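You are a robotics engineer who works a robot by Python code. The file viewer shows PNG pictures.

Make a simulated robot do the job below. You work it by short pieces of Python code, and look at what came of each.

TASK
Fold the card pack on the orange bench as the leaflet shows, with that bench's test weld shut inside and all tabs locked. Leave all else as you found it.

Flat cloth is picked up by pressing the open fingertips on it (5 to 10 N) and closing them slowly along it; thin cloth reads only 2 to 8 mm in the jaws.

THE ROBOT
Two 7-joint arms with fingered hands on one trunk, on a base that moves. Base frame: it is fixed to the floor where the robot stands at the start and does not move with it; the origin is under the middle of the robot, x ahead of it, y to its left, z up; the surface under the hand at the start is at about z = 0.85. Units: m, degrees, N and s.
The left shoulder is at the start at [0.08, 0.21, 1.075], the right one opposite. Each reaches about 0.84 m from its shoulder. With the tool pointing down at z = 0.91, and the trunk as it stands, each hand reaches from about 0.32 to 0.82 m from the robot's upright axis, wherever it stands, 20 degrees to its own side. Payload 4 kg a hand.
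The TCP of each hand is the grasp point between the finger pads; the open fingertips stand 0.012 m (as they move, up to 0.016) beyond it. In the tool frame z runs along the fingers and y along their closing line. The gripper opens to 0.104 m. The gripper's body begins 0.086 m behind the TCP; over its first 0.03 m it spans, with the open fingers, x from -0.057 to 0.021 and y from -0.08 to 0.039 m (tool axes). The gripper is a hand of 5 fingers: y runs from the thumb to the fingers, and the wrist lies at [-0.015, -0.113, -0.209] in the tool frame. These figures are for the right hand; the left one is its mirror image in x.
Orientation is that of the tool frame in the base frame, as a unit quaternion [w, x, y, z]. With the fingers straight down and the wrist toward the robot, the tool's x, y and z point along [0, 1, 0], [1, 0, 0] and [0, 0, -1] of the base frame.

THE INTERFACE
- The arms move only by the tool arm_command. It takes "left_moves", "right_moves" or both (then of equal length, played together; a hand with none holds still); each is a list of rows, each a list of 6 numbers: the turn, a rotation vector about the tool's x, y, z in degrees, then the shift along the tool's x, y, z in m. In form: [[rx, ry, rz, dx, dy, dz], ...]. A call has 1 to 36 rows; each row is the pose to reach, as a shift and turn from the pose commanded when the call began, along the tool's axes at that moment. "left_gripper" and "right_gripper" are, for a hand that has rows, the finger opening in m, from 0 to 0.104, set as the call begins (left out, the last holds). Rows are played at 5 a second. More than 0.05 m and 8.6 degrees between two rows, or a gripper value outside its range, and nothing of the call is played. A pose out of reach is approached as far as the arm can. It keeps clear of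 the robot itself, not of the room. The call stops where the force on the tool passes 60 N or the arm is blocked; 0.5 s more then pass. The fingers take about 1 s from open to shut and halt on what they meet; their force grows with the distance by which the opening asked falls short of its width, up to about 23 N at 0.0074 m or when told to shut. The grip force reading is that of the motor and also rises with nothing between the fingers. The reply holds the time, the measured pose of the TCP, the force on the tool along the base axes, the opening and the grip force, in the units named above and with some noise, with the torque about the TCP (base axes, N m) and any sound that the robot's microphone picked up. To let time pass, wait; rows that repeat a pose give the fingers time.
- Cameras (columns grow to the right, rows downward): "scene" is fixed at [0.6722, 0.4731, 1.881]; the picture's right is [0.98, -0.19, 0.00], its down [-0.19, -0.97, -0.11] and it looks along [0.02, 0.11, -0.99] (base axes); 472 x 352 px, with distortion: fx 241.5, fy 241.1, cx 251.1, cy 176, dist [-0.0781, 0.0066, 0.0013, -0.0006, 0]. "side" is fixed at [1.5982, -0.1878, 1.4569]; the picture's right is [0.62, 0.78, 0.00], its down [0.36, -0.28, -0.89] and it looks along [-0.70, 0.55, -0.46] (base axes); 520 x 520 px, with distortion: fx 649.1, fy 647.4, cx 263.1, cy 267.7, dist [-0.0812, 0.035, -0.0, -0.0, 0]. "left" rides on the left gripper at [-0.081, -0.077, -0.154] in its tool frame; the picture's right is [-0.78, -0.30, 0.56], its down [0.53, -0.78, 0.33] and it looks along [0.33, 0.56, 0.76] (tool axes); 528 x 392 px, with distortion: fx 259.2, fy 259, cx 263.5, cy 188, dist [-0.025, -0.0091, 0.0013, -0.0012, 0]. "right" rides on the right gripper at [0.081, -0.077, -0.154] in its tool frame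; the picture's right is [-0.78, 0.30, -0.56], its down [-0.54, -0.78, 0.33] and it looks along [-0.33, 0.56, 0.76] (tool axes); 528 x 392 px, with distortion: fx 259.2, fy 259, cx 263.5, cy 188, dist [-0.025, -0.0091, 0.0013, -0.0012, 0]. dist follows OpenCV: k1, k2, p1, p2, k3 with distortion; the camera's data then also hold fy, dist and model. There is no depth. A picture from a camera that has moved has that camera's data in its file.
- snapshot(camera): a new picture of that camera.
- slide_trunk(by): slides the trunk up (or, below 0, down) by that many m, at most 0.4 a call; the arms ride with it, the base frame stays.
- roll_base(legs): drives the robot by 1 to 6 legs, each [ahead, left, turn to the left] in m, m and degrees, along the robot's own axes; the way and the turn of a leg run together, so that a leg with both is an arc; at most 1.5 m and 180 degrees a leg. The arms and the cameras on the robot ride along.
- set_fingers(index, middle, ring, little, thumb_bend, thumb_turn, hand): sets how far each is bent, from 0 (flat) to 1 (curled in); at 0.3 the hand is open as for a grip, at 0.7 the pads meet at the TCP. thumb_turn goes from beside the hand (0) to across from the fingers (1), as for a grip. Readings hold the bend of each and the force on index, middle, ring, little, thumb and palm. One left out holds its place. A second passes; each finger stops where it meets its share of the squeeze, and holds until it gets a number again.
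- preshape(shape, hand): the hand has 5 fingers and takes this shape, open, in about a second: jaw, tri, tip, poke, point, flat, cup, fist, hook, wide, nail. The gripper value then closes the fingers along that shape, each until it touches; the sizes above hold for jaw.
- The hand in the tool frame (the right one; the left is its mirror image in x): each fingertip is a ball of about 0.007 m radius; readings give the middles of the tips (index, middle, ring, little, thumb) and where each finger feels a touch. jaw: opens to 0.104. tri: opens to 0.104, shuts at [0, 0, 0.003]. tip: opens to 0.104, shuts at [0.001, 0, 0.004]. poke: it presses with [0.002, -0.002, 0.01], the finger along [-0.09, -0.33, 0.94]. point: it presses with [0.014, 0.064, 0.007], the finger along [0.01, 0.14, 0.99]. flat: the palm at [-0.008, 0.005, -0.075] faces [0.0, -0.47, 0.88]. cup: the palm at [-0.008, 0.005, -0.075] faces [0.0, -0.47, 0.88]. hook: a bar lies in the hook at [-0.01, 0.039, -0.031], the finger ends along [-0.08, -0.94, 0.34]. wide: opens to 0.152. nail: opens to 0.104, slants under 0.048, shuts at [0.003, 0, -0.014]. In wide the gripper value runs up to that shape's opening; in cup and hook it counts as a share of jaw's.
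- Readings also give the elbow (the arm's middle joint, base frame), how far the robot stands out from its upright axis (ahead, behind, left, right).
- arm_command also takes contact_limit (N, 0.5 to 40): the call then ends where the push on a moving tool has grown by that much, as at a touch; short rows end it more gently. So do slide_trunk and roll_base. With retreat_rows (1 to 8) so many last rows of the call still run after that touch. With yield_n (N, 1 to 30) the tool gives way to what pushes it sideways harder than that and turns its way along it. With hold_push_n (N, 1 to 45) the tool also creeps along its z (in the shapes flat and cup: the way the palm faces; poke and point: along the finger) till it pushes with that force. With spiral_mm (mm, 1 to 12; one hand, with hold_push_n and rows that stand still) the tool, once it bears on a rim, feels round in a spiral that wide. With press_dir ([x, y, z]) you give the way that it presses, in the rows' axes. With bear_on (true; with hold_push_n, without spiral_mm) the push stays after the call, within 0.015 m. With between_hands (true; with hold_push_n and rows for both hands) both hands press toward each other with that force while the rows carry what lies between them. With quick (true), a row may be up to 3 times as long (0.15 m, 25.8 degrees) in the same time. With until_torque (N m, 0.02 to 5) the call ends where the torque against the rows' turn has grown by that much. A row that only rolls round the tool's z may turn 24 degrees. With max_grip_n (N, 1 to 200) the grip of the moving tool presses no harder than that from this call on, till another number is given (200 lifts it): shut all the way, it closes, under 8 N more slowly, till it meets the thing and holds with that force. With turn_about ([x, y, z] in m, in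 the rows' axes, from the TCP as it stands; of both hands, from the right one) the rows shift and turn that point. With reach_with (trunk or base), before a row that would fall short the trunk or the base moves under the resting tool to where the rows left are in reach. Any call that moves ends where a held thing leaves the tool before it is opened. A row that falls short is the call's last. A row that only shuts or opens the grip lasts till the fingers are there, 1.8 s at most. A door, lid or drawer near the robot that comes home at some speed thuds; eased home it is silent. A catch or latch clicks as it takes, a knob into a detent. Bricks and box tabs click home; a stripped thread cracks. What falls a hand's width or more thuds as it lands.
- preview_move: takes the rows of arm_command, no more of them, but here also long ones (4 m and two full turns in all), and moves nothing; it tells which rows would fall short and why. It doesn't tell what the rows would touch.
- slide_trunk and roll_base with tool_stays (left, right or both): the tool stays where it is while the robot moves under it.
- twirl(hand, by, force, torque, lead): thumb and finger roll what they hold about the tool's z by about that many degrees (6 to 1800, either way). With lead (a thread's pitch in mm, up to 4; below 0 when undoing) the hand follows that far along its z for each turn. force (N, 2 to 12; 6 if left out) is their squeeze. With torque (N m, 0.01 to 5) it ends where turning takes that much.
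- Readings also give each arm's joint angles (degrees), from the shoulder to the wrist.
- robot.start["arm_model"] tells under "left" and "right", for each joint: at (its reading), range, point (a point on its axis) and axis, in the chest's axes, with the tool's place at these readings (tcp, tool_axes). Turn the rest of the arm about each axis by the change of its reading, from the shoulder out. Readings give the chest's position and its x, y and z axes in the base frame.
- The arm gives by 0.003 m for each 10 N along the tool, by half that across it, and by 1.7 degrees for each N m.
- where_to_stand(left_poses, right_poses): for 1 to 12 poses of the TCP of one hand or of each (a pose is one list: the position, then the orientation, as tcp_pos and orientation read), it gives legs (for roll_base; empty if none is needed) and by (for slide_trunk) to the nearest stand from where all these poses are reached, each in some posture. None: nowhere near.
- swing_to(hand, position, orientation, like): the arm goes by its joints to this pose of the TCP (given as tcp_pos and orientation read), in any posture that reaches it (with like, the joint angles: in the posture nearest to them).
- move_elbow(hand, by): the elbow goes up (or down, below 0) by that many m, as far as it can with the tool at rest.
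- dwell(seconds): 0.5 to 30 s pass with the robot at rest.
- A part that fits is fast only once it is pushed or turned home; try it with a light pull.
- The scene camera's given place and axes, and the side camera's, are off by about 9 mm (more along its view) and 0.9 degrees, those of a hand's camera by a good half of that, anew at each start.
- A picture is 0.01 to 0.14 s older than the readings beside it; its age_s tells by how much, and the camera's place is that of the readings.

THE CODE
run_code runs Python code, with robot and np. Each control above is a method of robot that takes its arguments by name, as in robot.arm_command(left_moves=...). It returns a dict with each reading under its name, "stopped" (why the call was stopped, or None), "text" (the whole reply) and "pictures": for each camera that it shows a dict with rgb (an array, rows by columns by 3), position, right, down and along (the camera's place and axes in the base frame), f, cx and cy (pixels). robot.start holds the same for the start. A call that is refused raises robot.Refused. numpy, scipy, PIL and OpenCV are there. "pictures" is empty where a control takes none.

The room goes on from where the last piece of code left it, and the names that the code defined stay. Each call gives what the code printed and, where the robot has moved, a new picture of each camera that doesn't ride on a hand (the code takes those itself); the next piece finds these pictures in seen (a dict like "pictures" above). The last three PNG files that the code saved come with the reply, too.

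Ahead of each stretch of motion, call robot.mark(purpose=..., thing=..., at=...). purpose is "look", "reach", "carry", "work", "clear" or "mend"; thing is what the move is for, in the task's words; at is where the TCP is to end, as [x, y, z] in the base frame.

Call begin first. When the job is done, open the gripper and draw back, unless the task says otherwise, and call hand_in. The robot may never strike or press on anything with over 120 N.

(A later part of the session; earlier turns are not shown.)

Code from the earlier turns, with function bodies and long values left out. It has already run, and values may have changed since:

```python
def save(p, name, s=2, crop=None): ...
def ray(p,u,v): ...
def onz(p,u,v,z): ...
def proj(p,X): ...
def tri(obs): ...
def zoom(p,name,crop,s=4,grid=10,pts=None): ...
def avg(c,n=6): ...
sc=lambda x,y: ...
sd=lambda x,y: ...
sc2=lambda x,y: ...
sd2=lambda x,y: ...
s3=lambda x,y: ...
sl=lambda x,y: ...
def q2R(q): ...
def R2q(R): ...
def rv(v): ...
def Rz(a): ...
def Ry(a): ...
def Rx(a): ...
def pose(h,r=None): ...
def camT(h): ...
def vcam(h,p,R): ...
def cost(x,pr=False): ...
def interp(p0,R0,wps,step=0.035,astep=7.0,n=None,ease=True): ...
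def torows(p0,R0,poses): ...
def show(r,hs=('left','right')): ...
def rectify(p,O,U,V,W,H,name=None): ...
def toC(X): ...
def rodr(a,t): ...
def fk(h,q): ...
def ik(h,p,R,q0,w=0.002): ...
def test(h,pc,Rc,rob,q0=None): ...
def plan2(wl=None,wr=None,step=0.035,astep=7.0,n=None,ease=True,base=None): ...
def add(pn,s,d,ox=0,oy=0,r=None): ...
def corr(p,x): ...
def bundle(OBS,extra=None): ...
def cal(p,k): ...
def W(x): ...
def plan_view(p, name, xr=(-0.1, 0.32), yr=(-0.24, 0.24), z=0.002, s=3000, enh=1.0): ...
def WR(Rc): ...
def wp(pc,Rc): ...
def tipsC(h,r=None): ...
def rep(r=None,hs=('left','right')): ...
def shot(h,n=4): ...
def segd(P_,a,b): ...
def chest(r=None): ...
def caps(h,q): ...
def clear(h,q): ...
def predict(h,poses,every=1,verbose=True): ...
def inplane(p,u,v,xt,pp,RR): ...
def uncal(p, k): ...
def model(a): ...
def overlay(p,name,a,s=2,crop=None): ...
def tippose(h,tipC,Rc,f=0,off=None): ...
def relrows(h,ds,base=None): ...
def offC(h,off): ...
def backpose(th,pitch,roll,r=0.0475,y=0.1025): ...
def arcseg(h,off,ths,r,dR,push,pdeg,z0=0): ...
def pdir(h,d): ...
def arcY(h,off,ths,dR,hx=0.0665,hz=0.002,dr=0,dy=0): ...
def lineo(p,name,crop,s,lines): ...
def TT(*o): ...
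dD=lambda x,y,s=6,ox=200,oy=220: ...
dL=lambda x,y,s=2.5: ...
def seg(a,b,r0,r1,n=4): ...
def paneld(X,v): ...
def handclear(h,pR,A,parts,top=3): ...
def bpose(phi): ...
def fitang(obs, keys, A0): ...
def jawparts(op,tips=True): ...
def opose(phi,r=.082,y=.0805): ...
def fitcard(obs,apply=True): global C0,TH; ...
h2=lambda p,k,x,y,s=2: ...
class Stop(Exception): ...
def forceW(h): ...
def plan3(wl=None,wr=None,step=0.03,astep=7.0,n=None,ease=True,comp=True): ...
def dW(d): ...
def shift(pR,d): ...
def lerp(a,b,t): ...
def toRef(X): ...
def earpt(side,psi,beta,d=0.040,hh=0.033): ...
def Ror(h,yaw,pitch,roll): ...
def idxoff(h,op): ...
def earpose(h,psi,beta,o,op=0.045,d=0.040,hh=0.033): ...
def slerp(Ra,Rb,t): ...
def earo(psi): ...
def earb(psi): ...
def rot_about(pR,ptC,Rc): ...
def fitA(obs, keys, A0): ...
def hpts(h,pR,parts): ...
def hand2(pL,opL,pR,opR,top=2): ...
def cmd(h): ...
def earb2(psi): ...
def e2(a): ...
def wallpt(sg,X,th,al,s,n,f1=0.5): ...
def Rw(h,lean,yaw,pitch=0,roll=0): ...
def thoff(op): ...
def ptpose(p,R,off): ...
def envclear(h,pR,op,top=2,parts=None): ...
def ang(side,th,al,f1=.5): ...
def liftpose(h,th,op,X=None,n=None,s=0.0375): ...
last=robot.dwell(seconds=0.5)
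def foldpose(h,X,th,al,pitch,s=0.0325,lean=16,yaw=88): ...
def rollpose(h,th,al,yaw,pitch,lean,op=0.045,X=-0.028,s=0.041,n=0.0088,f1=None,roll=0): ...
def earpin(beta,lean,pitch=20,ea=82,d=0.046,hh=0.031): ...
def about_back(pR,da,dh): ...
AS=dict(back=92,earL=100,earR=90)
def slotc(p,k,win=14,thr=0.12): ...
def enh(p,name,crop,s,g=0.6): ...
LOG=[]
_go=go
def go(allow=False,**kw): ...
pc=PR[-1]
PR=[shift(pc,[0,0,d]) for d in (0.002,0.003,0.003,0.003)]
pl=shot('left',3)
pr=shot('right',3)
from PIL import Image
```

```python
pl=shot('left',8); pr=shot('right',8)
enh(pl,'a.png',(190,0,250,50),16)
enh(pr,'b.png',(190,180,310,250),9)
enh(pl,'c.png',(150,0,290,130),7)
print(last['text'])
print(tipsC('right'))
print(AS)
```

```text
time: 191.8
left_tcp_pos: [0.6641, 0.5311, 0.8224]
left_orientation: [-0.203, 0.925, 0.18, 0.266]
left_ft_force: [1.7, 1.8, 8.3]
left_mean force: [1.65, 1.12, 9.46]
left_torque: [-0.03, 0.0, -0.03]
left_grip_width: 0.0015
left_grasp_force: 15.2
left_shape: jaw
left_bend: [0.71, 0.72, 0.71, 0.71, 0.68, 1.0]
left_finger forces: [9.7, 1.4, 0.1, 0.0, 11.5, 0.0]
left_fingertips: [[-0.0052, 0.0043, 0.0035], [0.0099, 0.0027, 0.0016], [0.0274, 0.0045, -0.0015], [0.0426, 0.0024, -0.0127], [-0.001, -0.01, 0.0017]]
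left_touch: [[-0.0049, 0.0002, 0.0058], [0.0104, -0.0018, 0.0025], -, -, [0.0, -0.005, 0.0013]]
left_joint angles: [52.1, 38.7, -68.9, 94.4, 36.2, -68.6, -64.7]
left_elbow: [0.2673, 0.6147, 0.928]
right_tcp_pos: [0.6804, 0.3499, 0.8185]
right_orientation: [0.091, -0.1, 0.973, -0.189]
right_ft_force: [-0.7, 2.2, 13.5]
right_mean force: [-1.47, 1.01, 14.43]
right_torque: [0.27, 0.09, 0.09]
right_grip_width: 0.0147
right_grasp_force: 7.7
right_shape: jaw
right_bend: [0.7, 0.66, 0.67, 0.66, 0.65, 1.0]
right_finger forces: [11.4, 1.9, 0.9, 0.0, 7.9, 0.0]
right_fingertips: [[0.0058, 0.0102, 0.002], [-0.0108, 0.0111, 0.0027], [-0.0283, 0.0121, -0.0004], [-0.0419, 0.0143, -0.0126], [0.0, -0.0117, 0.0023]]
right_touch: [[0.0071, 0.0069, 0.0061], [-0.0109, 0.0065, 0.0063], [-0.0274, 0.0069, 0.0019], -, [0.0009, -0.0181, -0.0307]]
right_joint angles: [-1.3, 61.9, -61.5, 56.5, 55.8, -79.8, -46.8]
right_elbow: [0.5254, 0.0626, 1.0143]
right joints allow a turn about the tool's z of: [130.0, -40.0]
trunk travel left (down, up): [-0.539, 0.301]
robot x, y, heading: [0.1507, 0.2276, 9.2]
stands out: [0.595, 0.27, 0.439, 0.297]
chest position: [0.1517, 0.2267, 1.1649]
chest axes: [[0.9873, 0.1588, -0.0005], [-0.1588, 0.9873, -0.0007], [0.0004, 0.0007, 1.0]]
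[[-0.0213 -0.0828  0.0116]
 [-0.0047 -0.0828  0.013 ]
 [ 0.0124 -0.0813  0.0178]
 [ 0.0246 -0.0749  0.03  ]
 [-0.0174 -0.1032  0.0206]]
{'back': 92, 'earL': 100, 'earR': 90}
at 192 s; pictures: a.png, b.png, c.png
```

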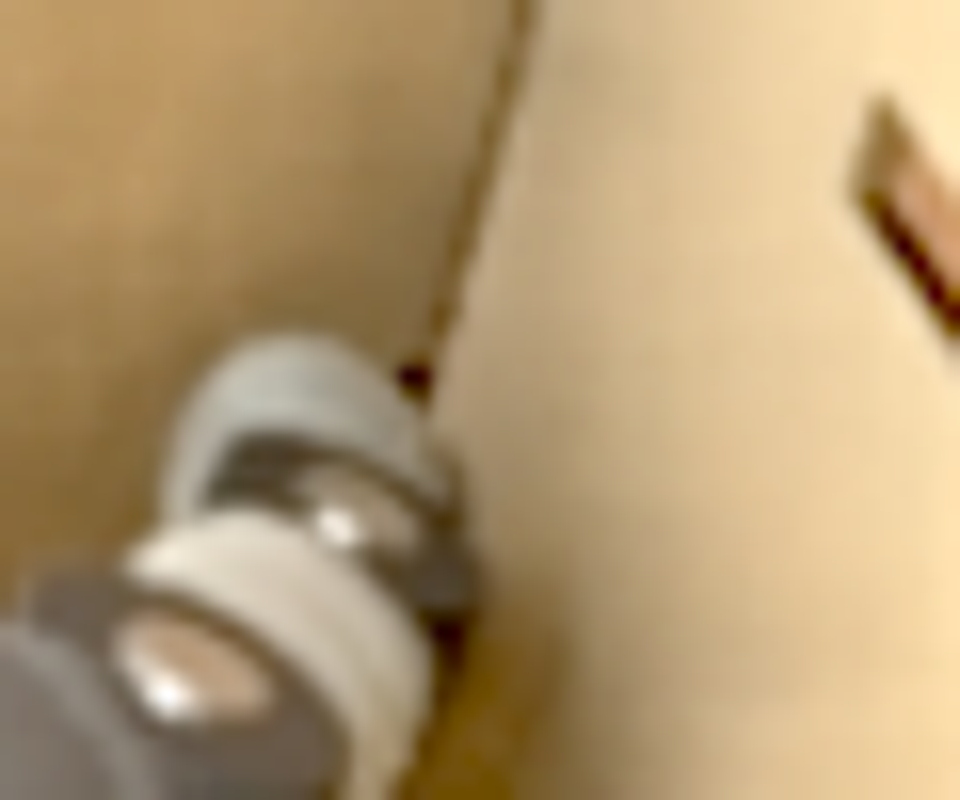

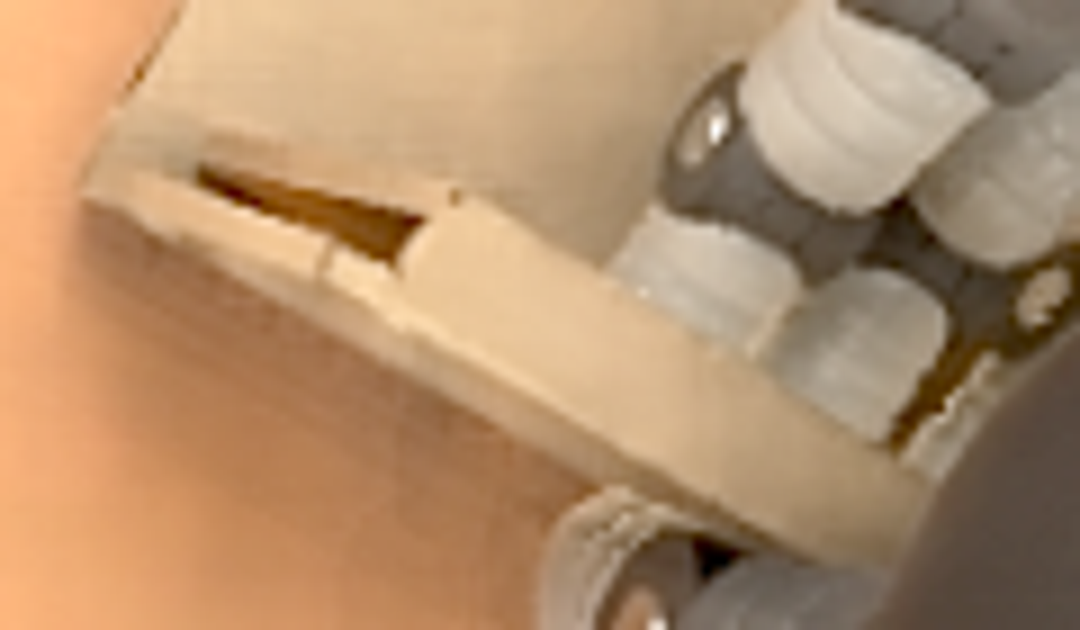

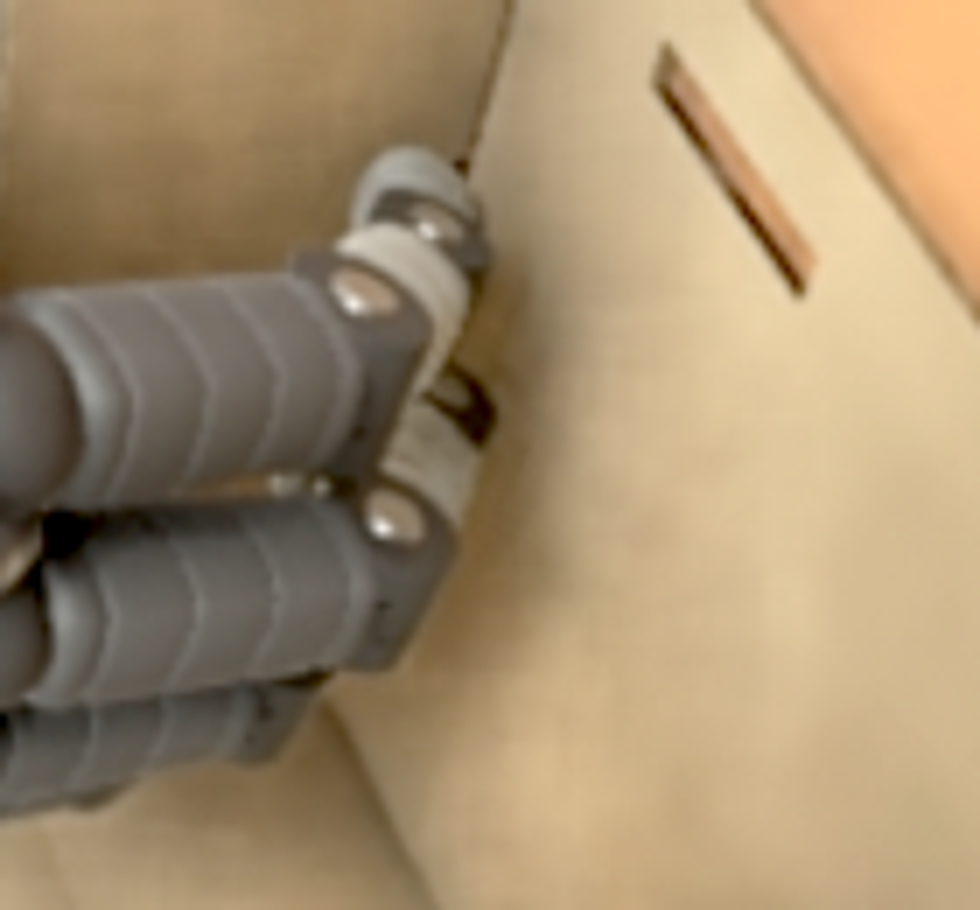

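```python
ks=set()
for L in LOG: ks|=set(L.keys())
print(len(LOG),sorted(ks))
for L in LOG[-14:]:
    print(L.get('time'),L.get('stopped'),[l for l in L['text'].split('\n') if any(w in l.lower() for w in ['click','sound','heard','thud','micro'])], L.get('right_grip_width'),L.get('right_grasp_force'),L.get('right_ft_force'), np.round(toC(np.array(L['right_tcp_pos'])),4))
```

```text
2 ['chest axes', 'chest position', 'left_bend', 'left_elbow', 'left_finger forces', 'left_fingertips', 'left_ft_force', 'left_grasp_force', 'left_grip_width', 'left_joint angles', 'left_mean force', 'left_orientation', 'left_shape', 'left_tcp_pos', 'left_torque', 'left_touch', "right joints allow a turn about the tool's z of", 'right_bend', 'right_elbow', 'right_finger forces', 'right_fingertips', 'right_ft_force', 'right_grasp_force', 'right_grip_width', 'right_joint angles', 'right_mean force', 'right_orientation', 'right_shape', 'right_tcp_pos', 'right_torque', 'right_touch', 'robot x, y, heading', 'stands out', 'stopped', 'text', 'time', 'trunk travel left (down, up)']
190.5 None [] 0.0158 23.3 [-3.6, -2.4, 26.1] [-0.0161 -0.0918  0.0184]
191.8 None [] 0.0147 7.7 [-0.7, 2.2, 13.5] [-0.0166 -0.0916  0.0182]
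at 192 s; pictures: none, as the robot has not moved
```

```python
robot.mark(purpose='work',thing='right inner wall of the card pack',at=[float(v) for v in pose('right')[0]])
go(right_moves=[[0,0,0,0,0,0]]*4,right_gripper=0.022)
rep()
print(last['right_finger forces'],last['right_touch']); print(tipsC('right'))
pl2=shot('left',6); pr2=shot('right',6)
enh(pl2,'c.png',(150,0,290,130),7)
enh(pr2,'b.png',(190,180,310,250),9)
```

```text
t 194.5 stopped None
left tcpC [0.0158 0.087  0.0221] rot [ 41.1 -11.3 -79.9] F [1.6 0.8 9.8] w 0.0015 ff [9.8, 1.3, 0.1, 0.0, 11.6, 0.1] bend [0.71, 0.72, 0.71, 0.71, 0.68, 1.0]
   tipsC [[0.0142, 0.0842, 0.0152], [0.0254, 0.0851, 0.0257], [0.0385, 0.0825, 0.0375], [0.0447, 0.0807, 0.0554], [0.0139, 0.097, 0.023]] elC [-0.35  0.28  0.13] q [52.2, 38.7, -69.0, 94.6, 36.2, -68.7, -64.7]
   touch [[-0.0048, -0.0001, 0.0047], [0.0103, -0.0017, 0.003], None, None, [0.0, -0.0045, 0.0017]]
right tcpC [-0.0176 -0.0928  0.0199] rot [-23.2  11.8  85.2] F [-1.3  0.1  3. ] w 0.0213 ff [3.6, 0.1, 0.1, 0.1, 0.0, 0.1] bend [0.66, 0.63, 0.63, 0.63, 0.63, 1.0]
   tipsC [[-0.0211, -0.0797, 0.0108], [-0.0046, -0.0797, 0.0125], [0.0113, -0.0795, 0.0171], [0.0239, -0.0734, 0.0296], [-0.0202, -0.1077, 0.024]] elC [-0.25 -0.33  0.22] q [-1.1, 61.9, -61.1, 56.9, 56.0, -80.1, -46.9]
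   touch [[0.0078, 0.013, 0.0095], None, None, None, None]
[3.6, 0.1, 0.1, 0.1, 0.0, 0.1] [[0.0078, 0.013, 0.0095], None, None, None, None]
[[-0.0211 -0.0797  0.0108]
 [-0.0046 -0.0797  0.0125]
 [ 0.0113 -0.0795  0.0171]
 [ 0.0239 -0.0734  0.0296]
 [-0.0202 -0.1077  0.024 ]]
at 194 s; pictures: scene, side, c.png, b.png
```

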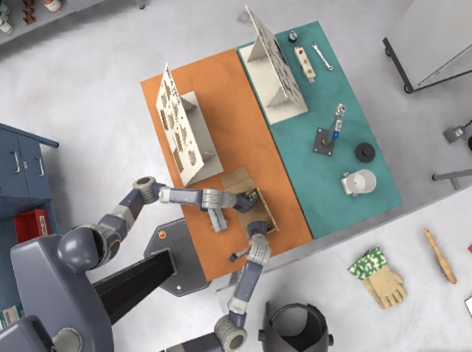

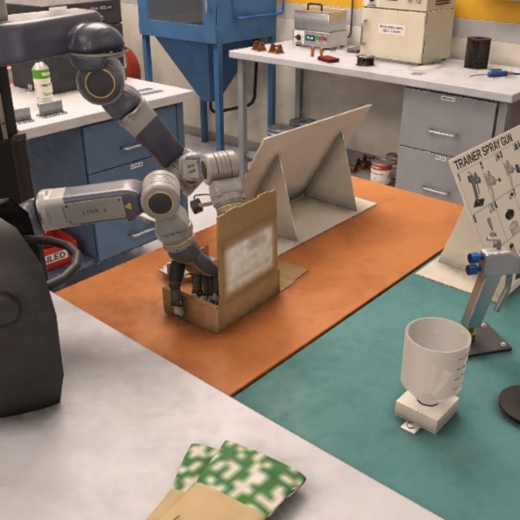

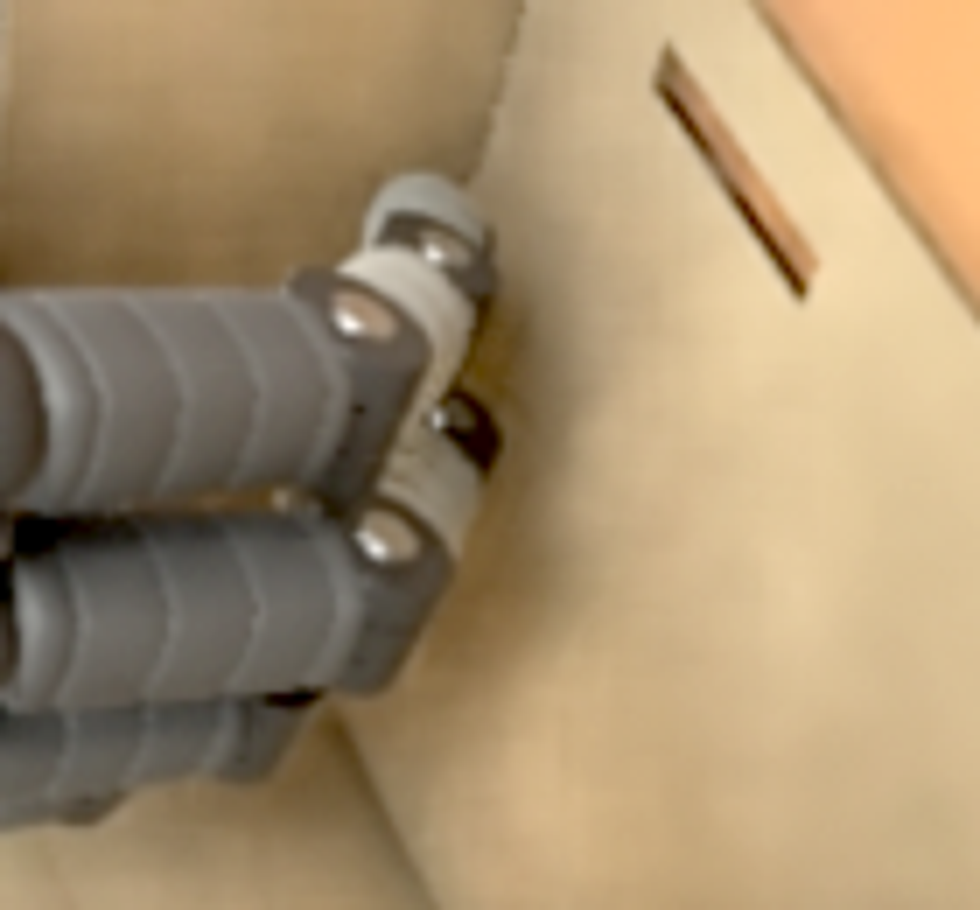

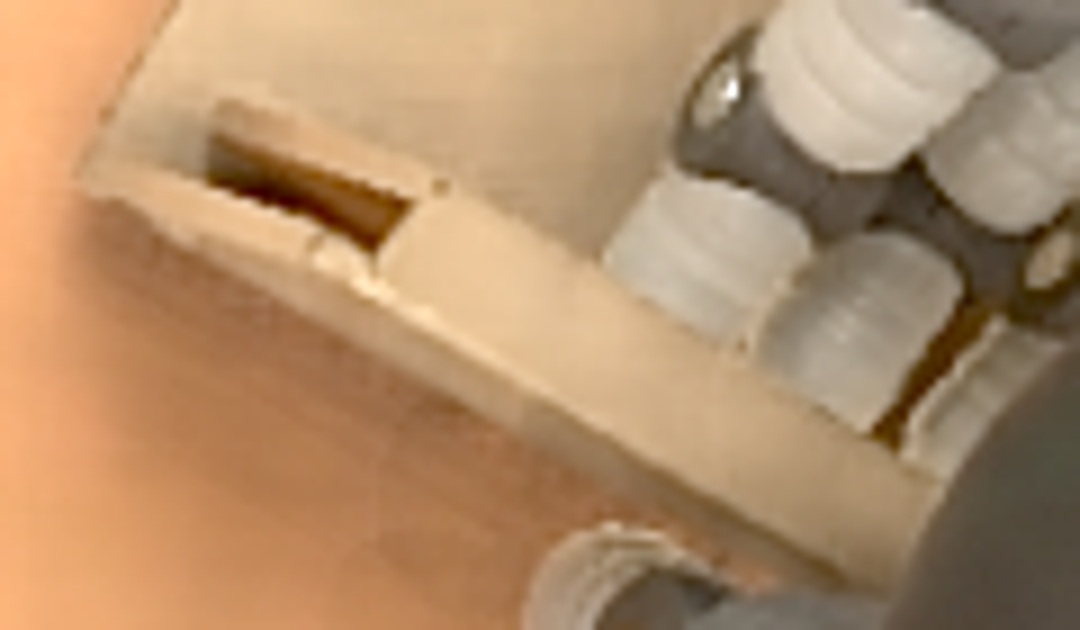

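```python
go(right_moves=[[0,0,0,0,0,0]]*3,right_gripper=0.032)
rep()
pl3=shot('left',6); pr3=shot('right',6)
enh(pl3,'c.png',(150,0,290,130),7)
enh(pr3,'b.png',(190,180,310,250),9)
```

```text
t 195.8 stopped None
left tcpC [0.0157 0.0867 0.022 ] rot [ 41.1 -11.1 -79.9] F [1.8 1.3 9.7] w 0.0015 ff [10.2, 1.2, 0.0, 0.0, 11.9, 0.0] bend [0.71, 0.72, 0.71, 0.71, 0.68, 1.0]
   tipsC [[0.0141, 0.0839, 0.0151], [0.0253, 0.0848, 0.0256], [0.0385, 0.0822, 0.0373], [0.0447, 0.0804, 0.0552], [0.0138, 0.0967, 0.0229]] elC [-0.35  0.28  0.13] q [52.2, 38.7, -69.0, 94.5, 36.2, -68.6, -64.7]
   touch [[-0.0052, -0.0003, 0.0047], [0.0105, -0.0015, 0.0037], None, None, [0.0004, -0.0047, 0.0011]]
right tcpC [-0.0168 -0.0934  0.0234] rot [-23.1  11.7  85.1] F [-0.8 -3.  10. ] w 0.0329 ff [11.1, 0.2, 0.1, 0.0, 0.0, 0.0] bend [0.59, 0.58, 0.58, 0.58, 0.58, 1.0]
   tipsC [[-0.0205, -0.074, 0.01], [-0.0034, -0.0736, 0.0139], [0.0129, -0.0736, 0.0184], [0.0251, -0.0674, 0.0303], [-0.0188, -0.1169, 0.0297]] elC [-0.25 -0.33  0.22] q [-1.0, 62.3, -60.9, 57.0, 56.2, -80.4, -47.0]
   touch [[0.0099, 0.0228, 0.0109], None, None, None, None]
at 196 s; pictures: scene, side, c.png, b.png
```

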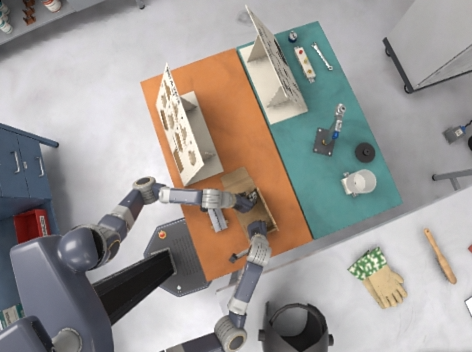

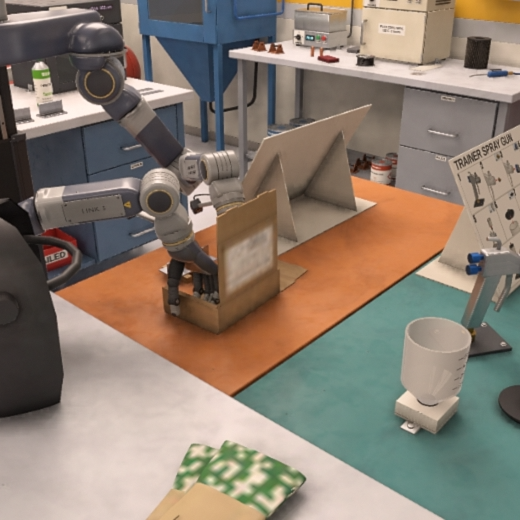

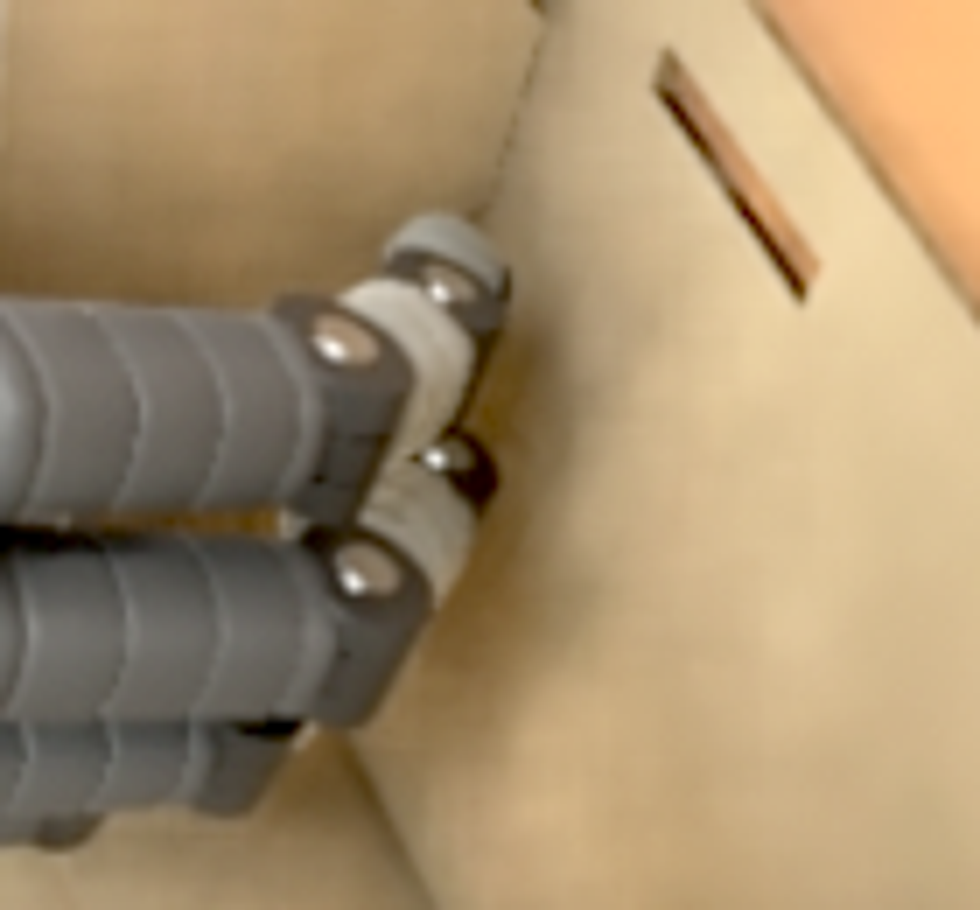

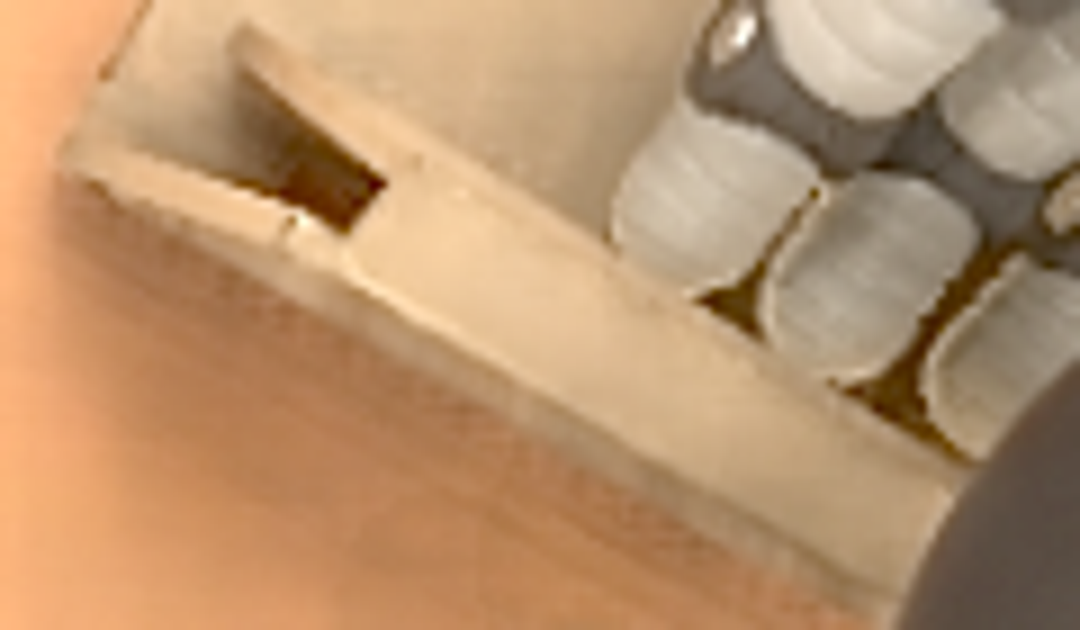

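```python
A=ang('R',89,170,0.45)
overlay(pl3,'a.png',A,4,(150,0,400,230))
overlay(pr3,'b.png',A,4,(170,0,400,300))
zoom(pr3,'c.png',(195,170,275,230),13,5)
```

```text
at 196 s; pictures: a.png, b.png, c.png
```

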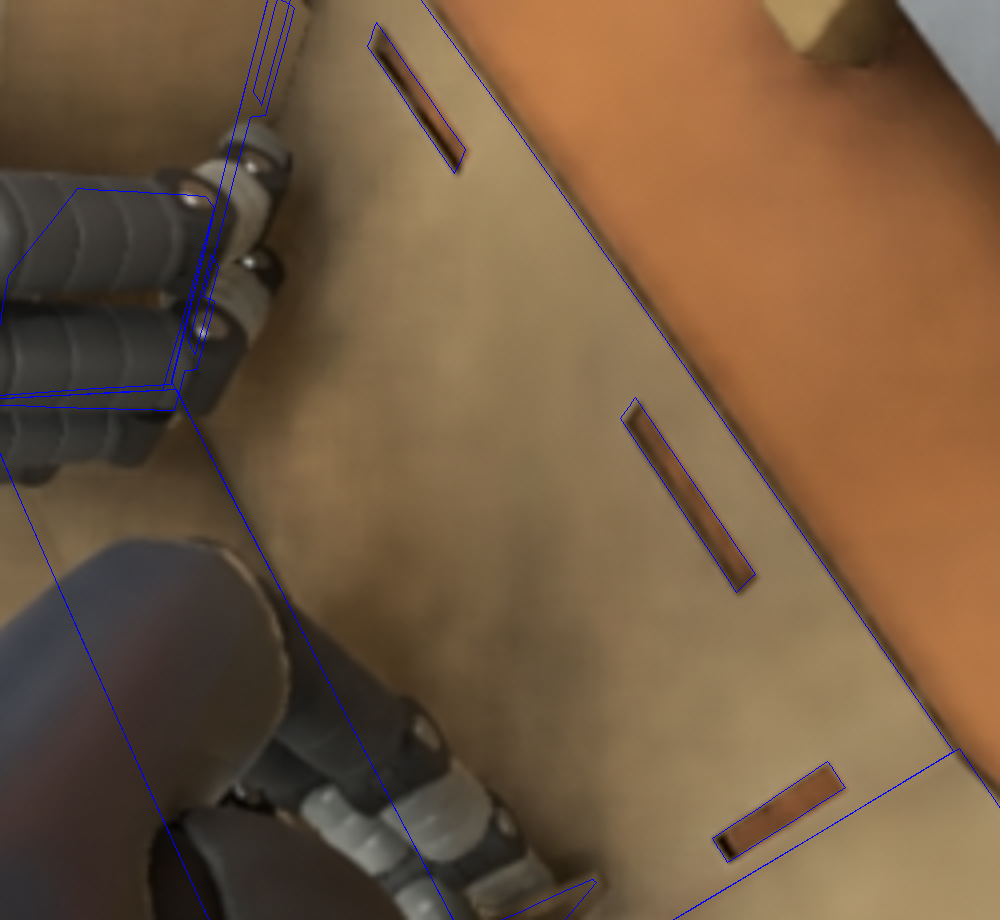

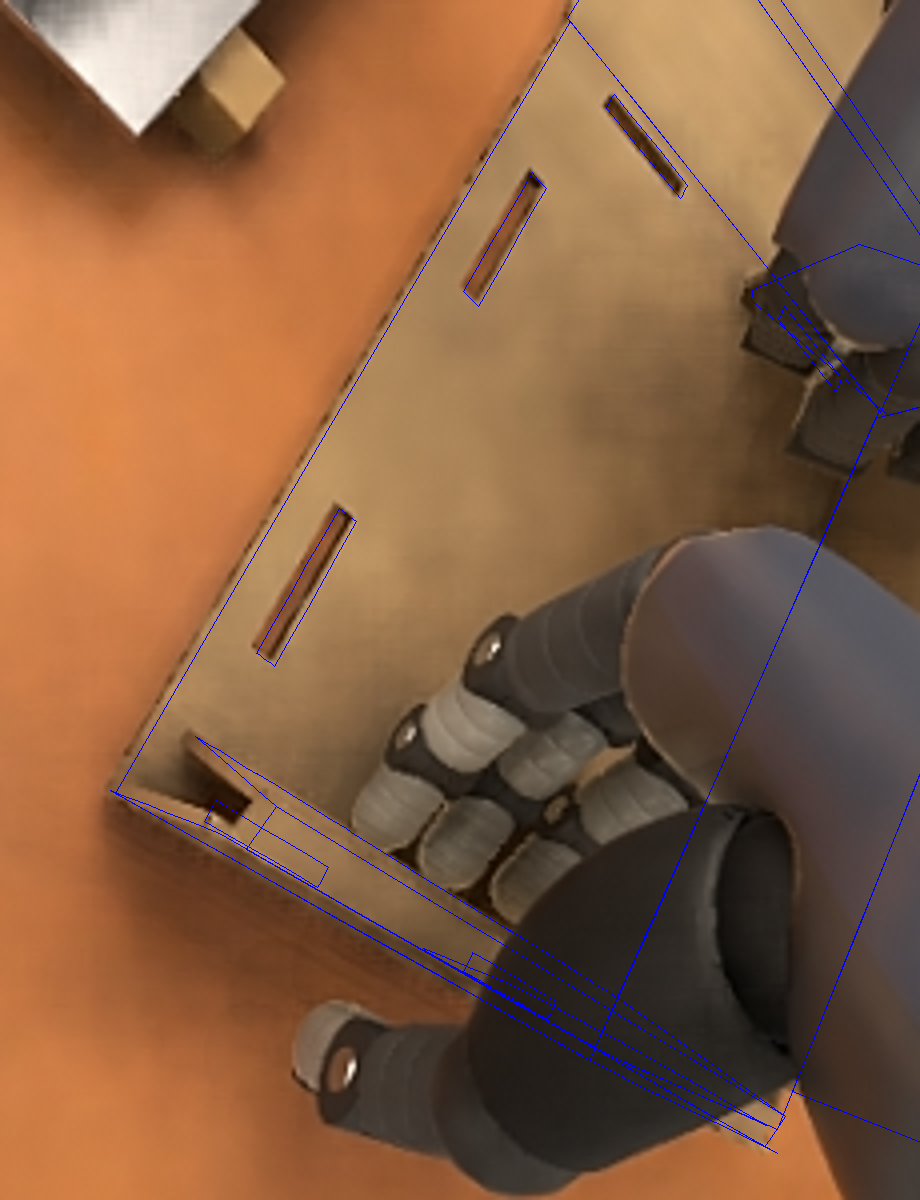

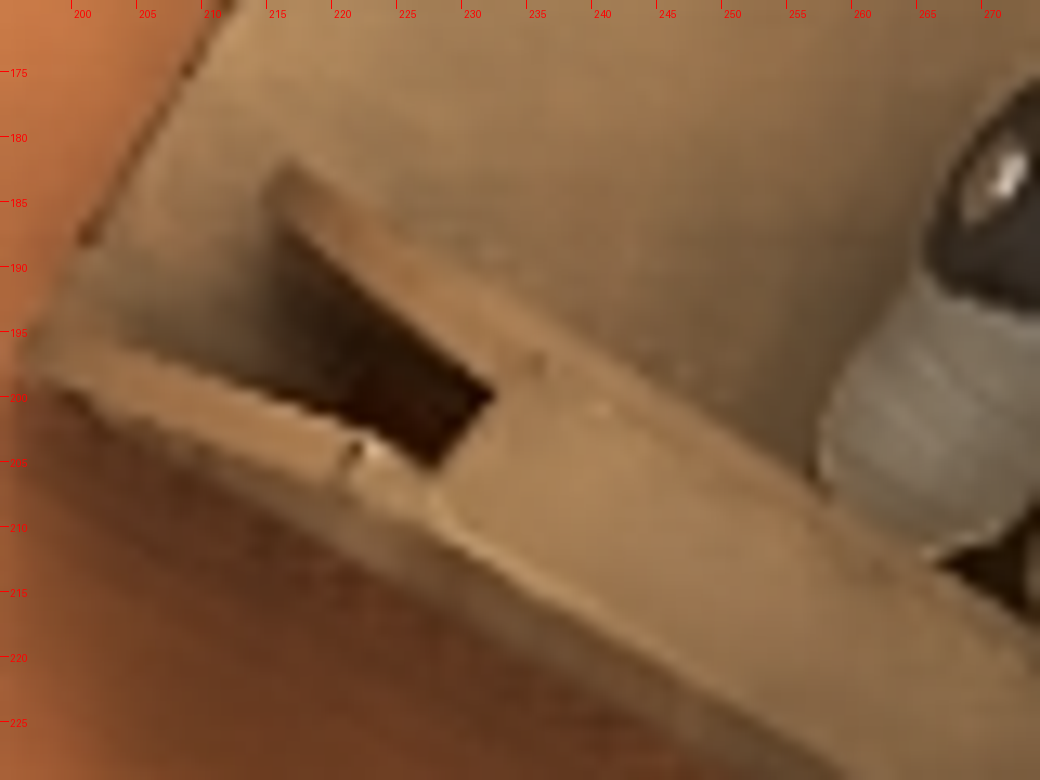

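```python
for L in LOG: print(L['right_bend'],L['right_fingertips'])
Rp=Rw('right',40,89,1)
lit=np.array([-0.042,0.0035,-0.0127])
PP=ptpose([0.002,-0.0885,0.070],Rp,lit)
print('tcp',toC(PP[0]))
for n,o in dict(idx=(0.006,0.0106,0.004),mid=(-0.011,0.0175,0.004),ring=(-0.028,0.018,0),th=(0,-0.0115,0.003)).items(): print(n,toC(PP[0]+PP[1]@np.array(o)))
p0,R0=cmd('right'); print(toC(p0))
mid=slerp(pose('right'),PP,0.25); mid=shift(mid,[0,0,0.004])
PR=interp(p0,R0,[mid,PP],step=0.02,astep=6.5)
print(len(PR)); _=predict('right',PR,2)
for q in PR[::2]+[PR[-1]]:
    print(envclear('right',q,0.022),hand2(pose('left'),0.002,q,0.022),handclear('right',q,ang('R',89,170,0.45),jawparts(0.022),3))
```

```text
[0.71, 0.68, 0.68, 0.68, 0.66, 1.0] [[0.0068, 0.0096, 0.0006], [-0.01, 0.0118, 0.0022], [-0.0265, 0.0118, -0.0006], [-0.0414, 0.0129, -0.0131], [0.0008, -0.0102, 0.001]]
[0.7, 0.66, 0.67, 0.66, 0.65, 1.0] [[0.0058, 0.0102, 0.002], [-0.0108, 0.0111, 0.0027], [-0.0283, 0.0121, -0.0004], [-0.0419, 0.0143, -0.0126], [0.0, -0.0117, 0.0023]]
[0.66, 0.63, 0.63, 0.63, 0.63, 1.0] [[0.0051, 0.0152, 0.0029], [-0.0114, 0.0159, 0.0032], [-0.0278, 0.0156, 0.0007], [-0.0418, 0.0176, -0.0117], [0.0016, -0.0155, 0.0017]]
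[0.59, 0.58, 0.58, 0.58, 0.58, 1.0] [[0.0061, 0.0226, 0.0044], [-0.0113, 0.0229, 0.0026], [-0.0281, 0.0226, 0.0003], [-0.0415, 0.0249, -0.0116], [0.0003, -0.0242, 0.003]]
tcp [-0.0221 -0.0915  0.0333]
idx [-0.0239 -0.0809  0.0263]
mid [-0.0107 -0.0743  0.0373]
ring [-0.0002 -0.074   0.0512]
th [-0.0205 -0.103   0.031 ]
[-0.0165 -0.0937  0.0206]
Traceback (most recent call last):
  File "code135", line 8, in <module>
    mid=slerp(pose('right'),PP,0.25); mid=shift(mid,[0,0,0.004])
  File "code78", line 7, in slerp
    def slerp(Ra,Rb,t): return Slerp([0,1],Ro.from_matrix([Ra,Rb]))([t]).as_matrix()[0]
                                           ~~~~~~~~~~~~~~^^^^^^^^^
ValueError: setting an array element with a sequence. The requested array has an inhomogeneous shape after 3 dimensions. The detected shape was (2, 2, 3) + inhomogeneous part.
at 196 s; pictures: none, as the robot has not moved
```

```python
def plerp(a,b,t): return (a[0]+(b[0]-a[0])*t, slerp(a[1],b[1],t))
PP=ptpose([0.002,-0.0885,0.069],Rw('right',40,89,1),lit)
mid=shift(plerp(pose('right'),PP,0.2),[0,0,0.003])
PR=interp(p0,R0,[mid,PP],step=0.02,astep=6.5)
print(len(PR)); _=predict('right',PR,2)
for q in PR[::2]+[PR[-1]]:
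    print(envclear('right',q,0.022),hand2(pose('left'),0.002,q,0.022),handclear('right',q,ang('R',89,170,0.45),jawparts(0.022),3))
print(robot.preview_move(right_moves=torows(p0,R0,PR))['text'][:400])
```

```text
8
1 [-0.018 -0.093  0.028] err 0.000 0.0 [  5.  58. -62.  67.  53. -76. -47.] [(np.float64(0.049), 'fore', 'helmet'), (np.float64(0.064), 'elbow', 'helmet')]
3 [-0.019 -0.092  0.03 ] err 0.000 0.0 [ 12.  51. -64.  78.  48. -68. -50.] [(np.float64(0.057), 'fore', 'helmet'), (np.float64(0.064), 'elbow', 'white')]
5 [-0.021 -0.092  0.031] err 0.000 0.0 [ 19.  44. -66.  85.  44. -58. -57.] [(np.float64(0.044), 'elbow', 'white'), (np.float64(0.063), 'fore', 'white')]
7 [-0.022 -0.091  0.032] err 0.000 0.0 [ 25.  38. -69.  89.  44. -50. -64.] [(np.float64(0.044), 'elbow', 'white'), (np.float64(0.057), 'fore', 'white')]
[(0.005, 'idx_tip', 'bench'), (0.008, 'mid_tip', 'bench')] [(0.038, 'little_up', 'little_up'), (0.041, 'ring_up', 'little_up')] [(-0.002, 'idx_tip', 'iR'), (-0.002, 'mid_tip', 'iR'), (0.001, 'ring_tip', 'iR')]
[(0.012, 'idx_tip', 'bench'), (0.017, 'mid_tip', 'bench')] [(0.046, 'little_up', 'little_up'), (0.047, 'ring_up', 'little_up')] [(0.001, 'idx_tip', 'iR'), (0.002, 'mid_tip', 'iR'), (0.005, 'ring_tip', 'iR')]
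[(0.014, 'idx_tip', 'bench'), (0.022, 'mid_tip', 'bench')] [(0.052, 'ring_up', 'little_up'), (0.053, 'mid_up', 'little_up')] [(0.003, 'idx_tip', 'iR'), (0.004, 'th', 'wR'), (0.005, 'mid_tip', 'iR')]
[(0.017, 'idx_tip', 'bench'), (0.022, 'th', 'bench')] [(0.058, 'idx_up', 'mid_up'), (0.058, 'idx_up', 'ring_up')] [(0.004, 'th', 'wR'), (0.005, 'idx_tip', 'iR'), (0.007, 'mid_tip', 'iR')]
[(0.018, 'idx_tip', 'bench'), (0.022, 'th', 'bench')] [(0.059, 'idx_up', 'mid_up'), (0.059, 'idx_up', 'ring_up')] [(0.004, 'th', 'wR'), (0.005, 'idx_tip', 'iR'), (0.007, 'mid_tip', 'iR')]
every row is in reach
right fingertips at the last pose, as now bent (base frame): [[0.668, 0.368, 0.815], [0.679, 0.372, 0.827], [0.69, 0.375, 0.84], [0.692, 0.378, 0.858], [0.683, 0.324, 0.821]]
at 196 s; pictures: scene, side
```

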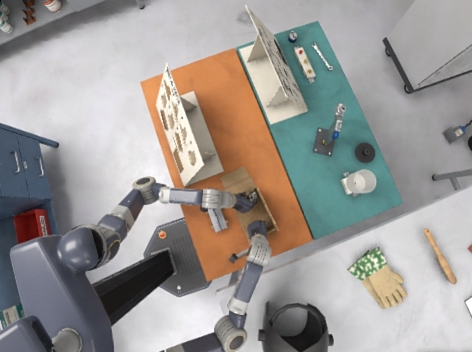

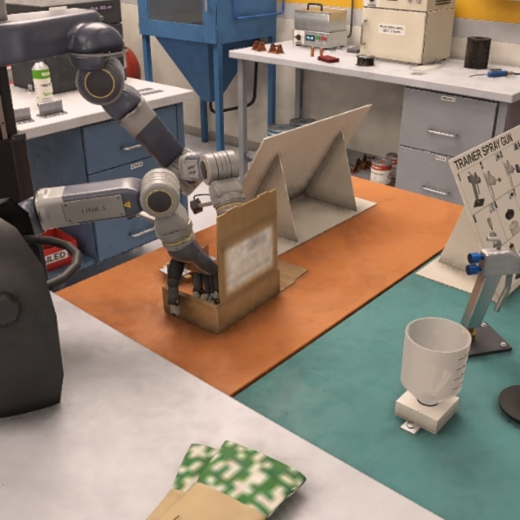

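```python
robot.mark(purpose='mend',thing='right inner wall of the card pack',at=[float(v) for v in PP[0]])
go(right_moves=torows(p0,R0,PR),right_gripper=0.021)
rep()
pl4=shot('left',6); pr4=shot('right',6)
enh(pl4,'c.png',(110,0,290,130),6)
Image.fromarray(pr4['rgb']).resize((1056,784),Image.LANCZOS).save('r.png')
print(envclear('right',pose('right'),0.021,6))
```

```text
t 197.9 stopped None
left tcpC [0.0158 0.0867 0.0219] rot [ 41.1 -11.1 -79.9] F [ 0.2  0.5 10. ] w 0.0015 ff [10.2, 1.3, 0.1, 0.0, 12.0, 0.0] bend [0.71, 0.72, 0.71, 0.71, 0.68, 1.0]
   tipsC [[0.0142, 0.0839, 0.015], [0.0254, 0.0848, 0.0255], [0.0386, 0.0821, 0.0372], [0.0448, 0.0803, 0.0551], [0.0139, 0.0967, 0.0228]] elC [-0.35  0.28  0.13] q [52.2, 38.7, -69.0, 94.6, 36.2, -68.7, -64.7]
   touch [[-0.0048, 0.0005, 0.0045], [0.0102, -0.0023, 0.0028], None, None, [0.0009, -0.0057, 0.0007]]
right tcpC [-0.0238 -0.0929  0.0211] rot [-32.6 -29.9  85.3] F [ 0.8 -0.8 -0.4] w 0.0213 ff [1.0, 0.0, 0.0, 0.0, 0.9, 0.1] bend [0.63, 0.63, 0.65, 0.65, 0.64, 1.0]
   tipsC [[-0.0253, -0.0764, 0.0158], [-0.0128, -0.0751, 0.0253], [-0.002, -0.0783, 0.0383], [0.0016, -0.0764, 0.0578], [-0.0242, -0.1038, 0.0203]] elC [-0.37 -0.4   0.12] q [25.9, 37.2, -69.5, 88.7, 42.3, -50.4, -64.5]
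   touch [[0.0065, 0.0125, 0.0035], None, None, None, [0.0006, -0.0035, 0.0007]]
[(0.007, 'idx_tip', 'bench'), (0.011, 'th', 'bench'), (0.017, 'mid_tip', 'bench'), (np.float64(0.02), 'idx_up', 'bench'), (np.float64(0.03), 'mid_up', 'bench'), (0.031, 'ring_tip', 'bench')]
at 198 s; pictures: scene, side, c.png, r.png
```

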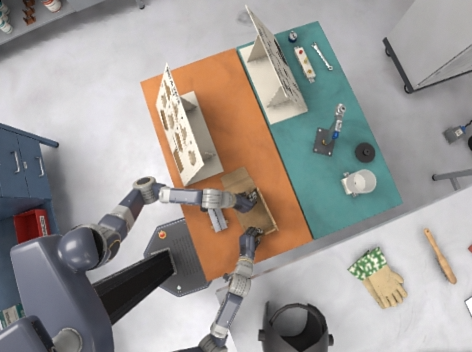

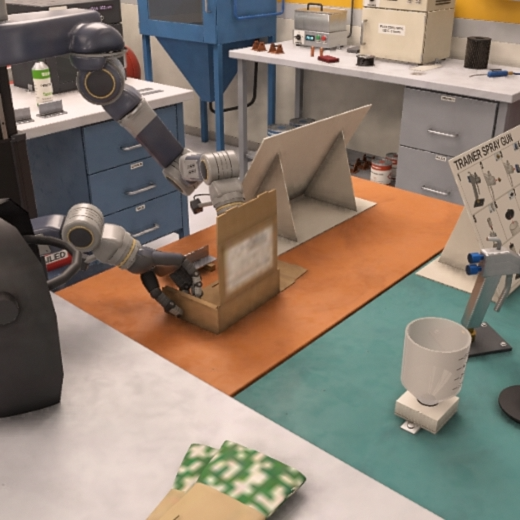

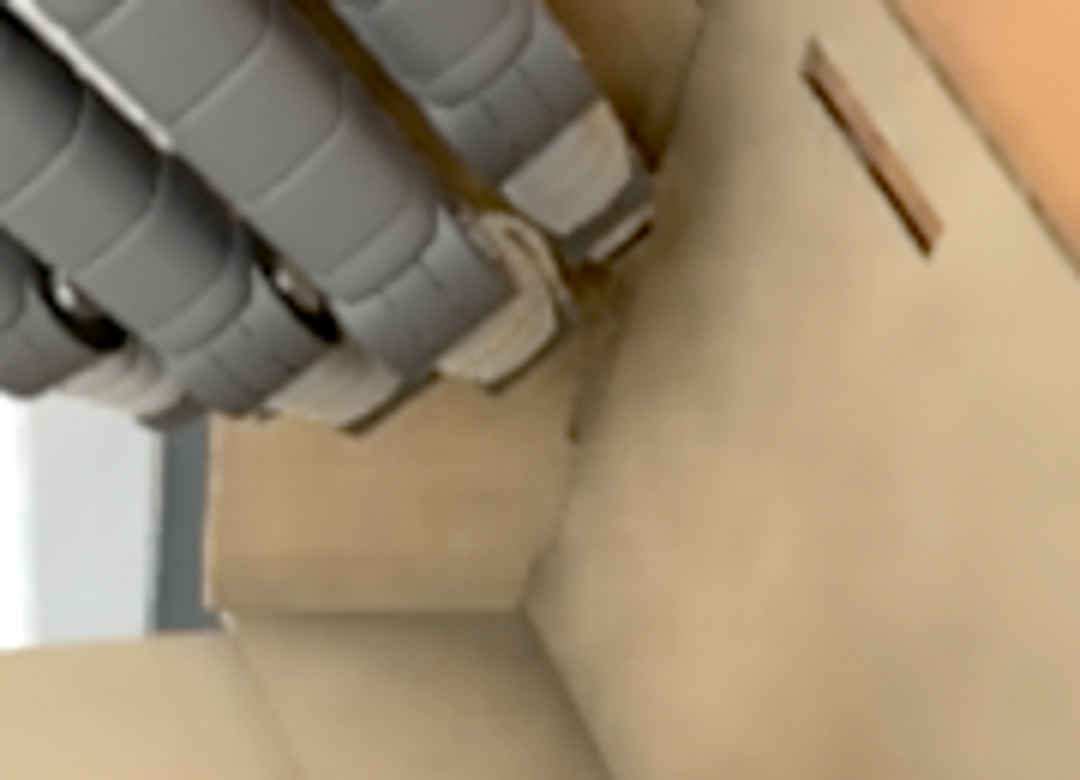

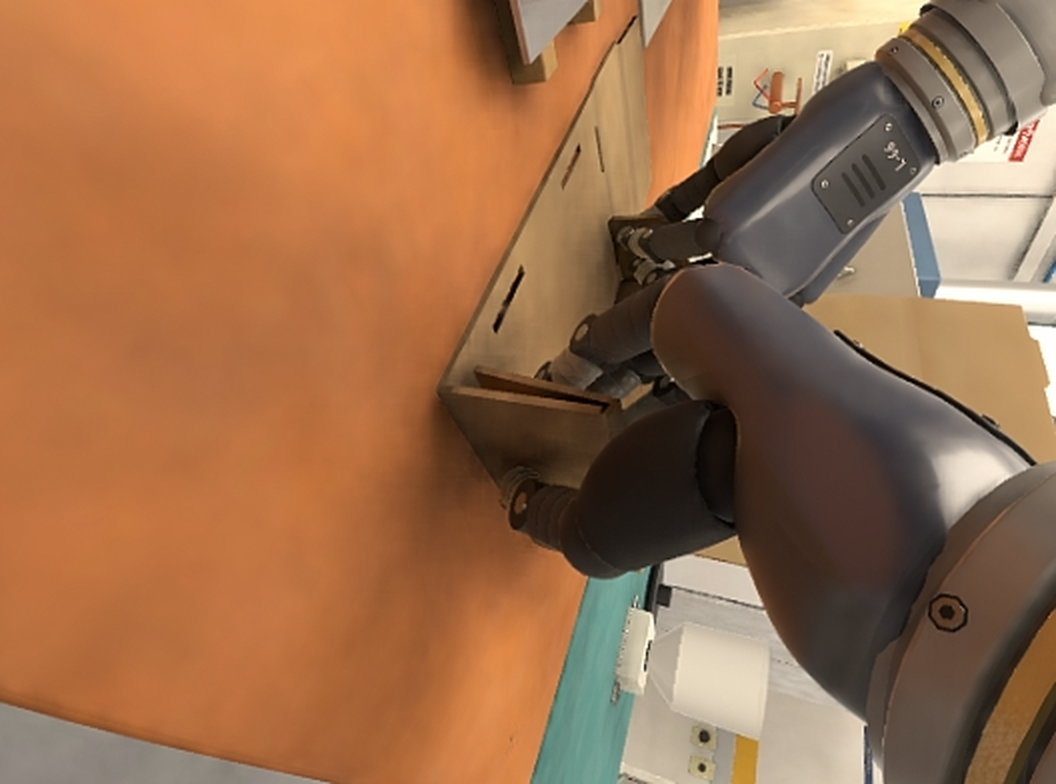

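```python
pr4=shot('right',10)
enh(pr4,'a.png',(210,165,340,235),9,0.55)
zoom(pr4,'b.png',(210,165,340,235),9,5)
overlay(pr4,'c.png',ang('R',90,170,0.45),9,(210,165,340,235))
```

```text
at 198 s; pictures: a.png, b.png, c.png
```

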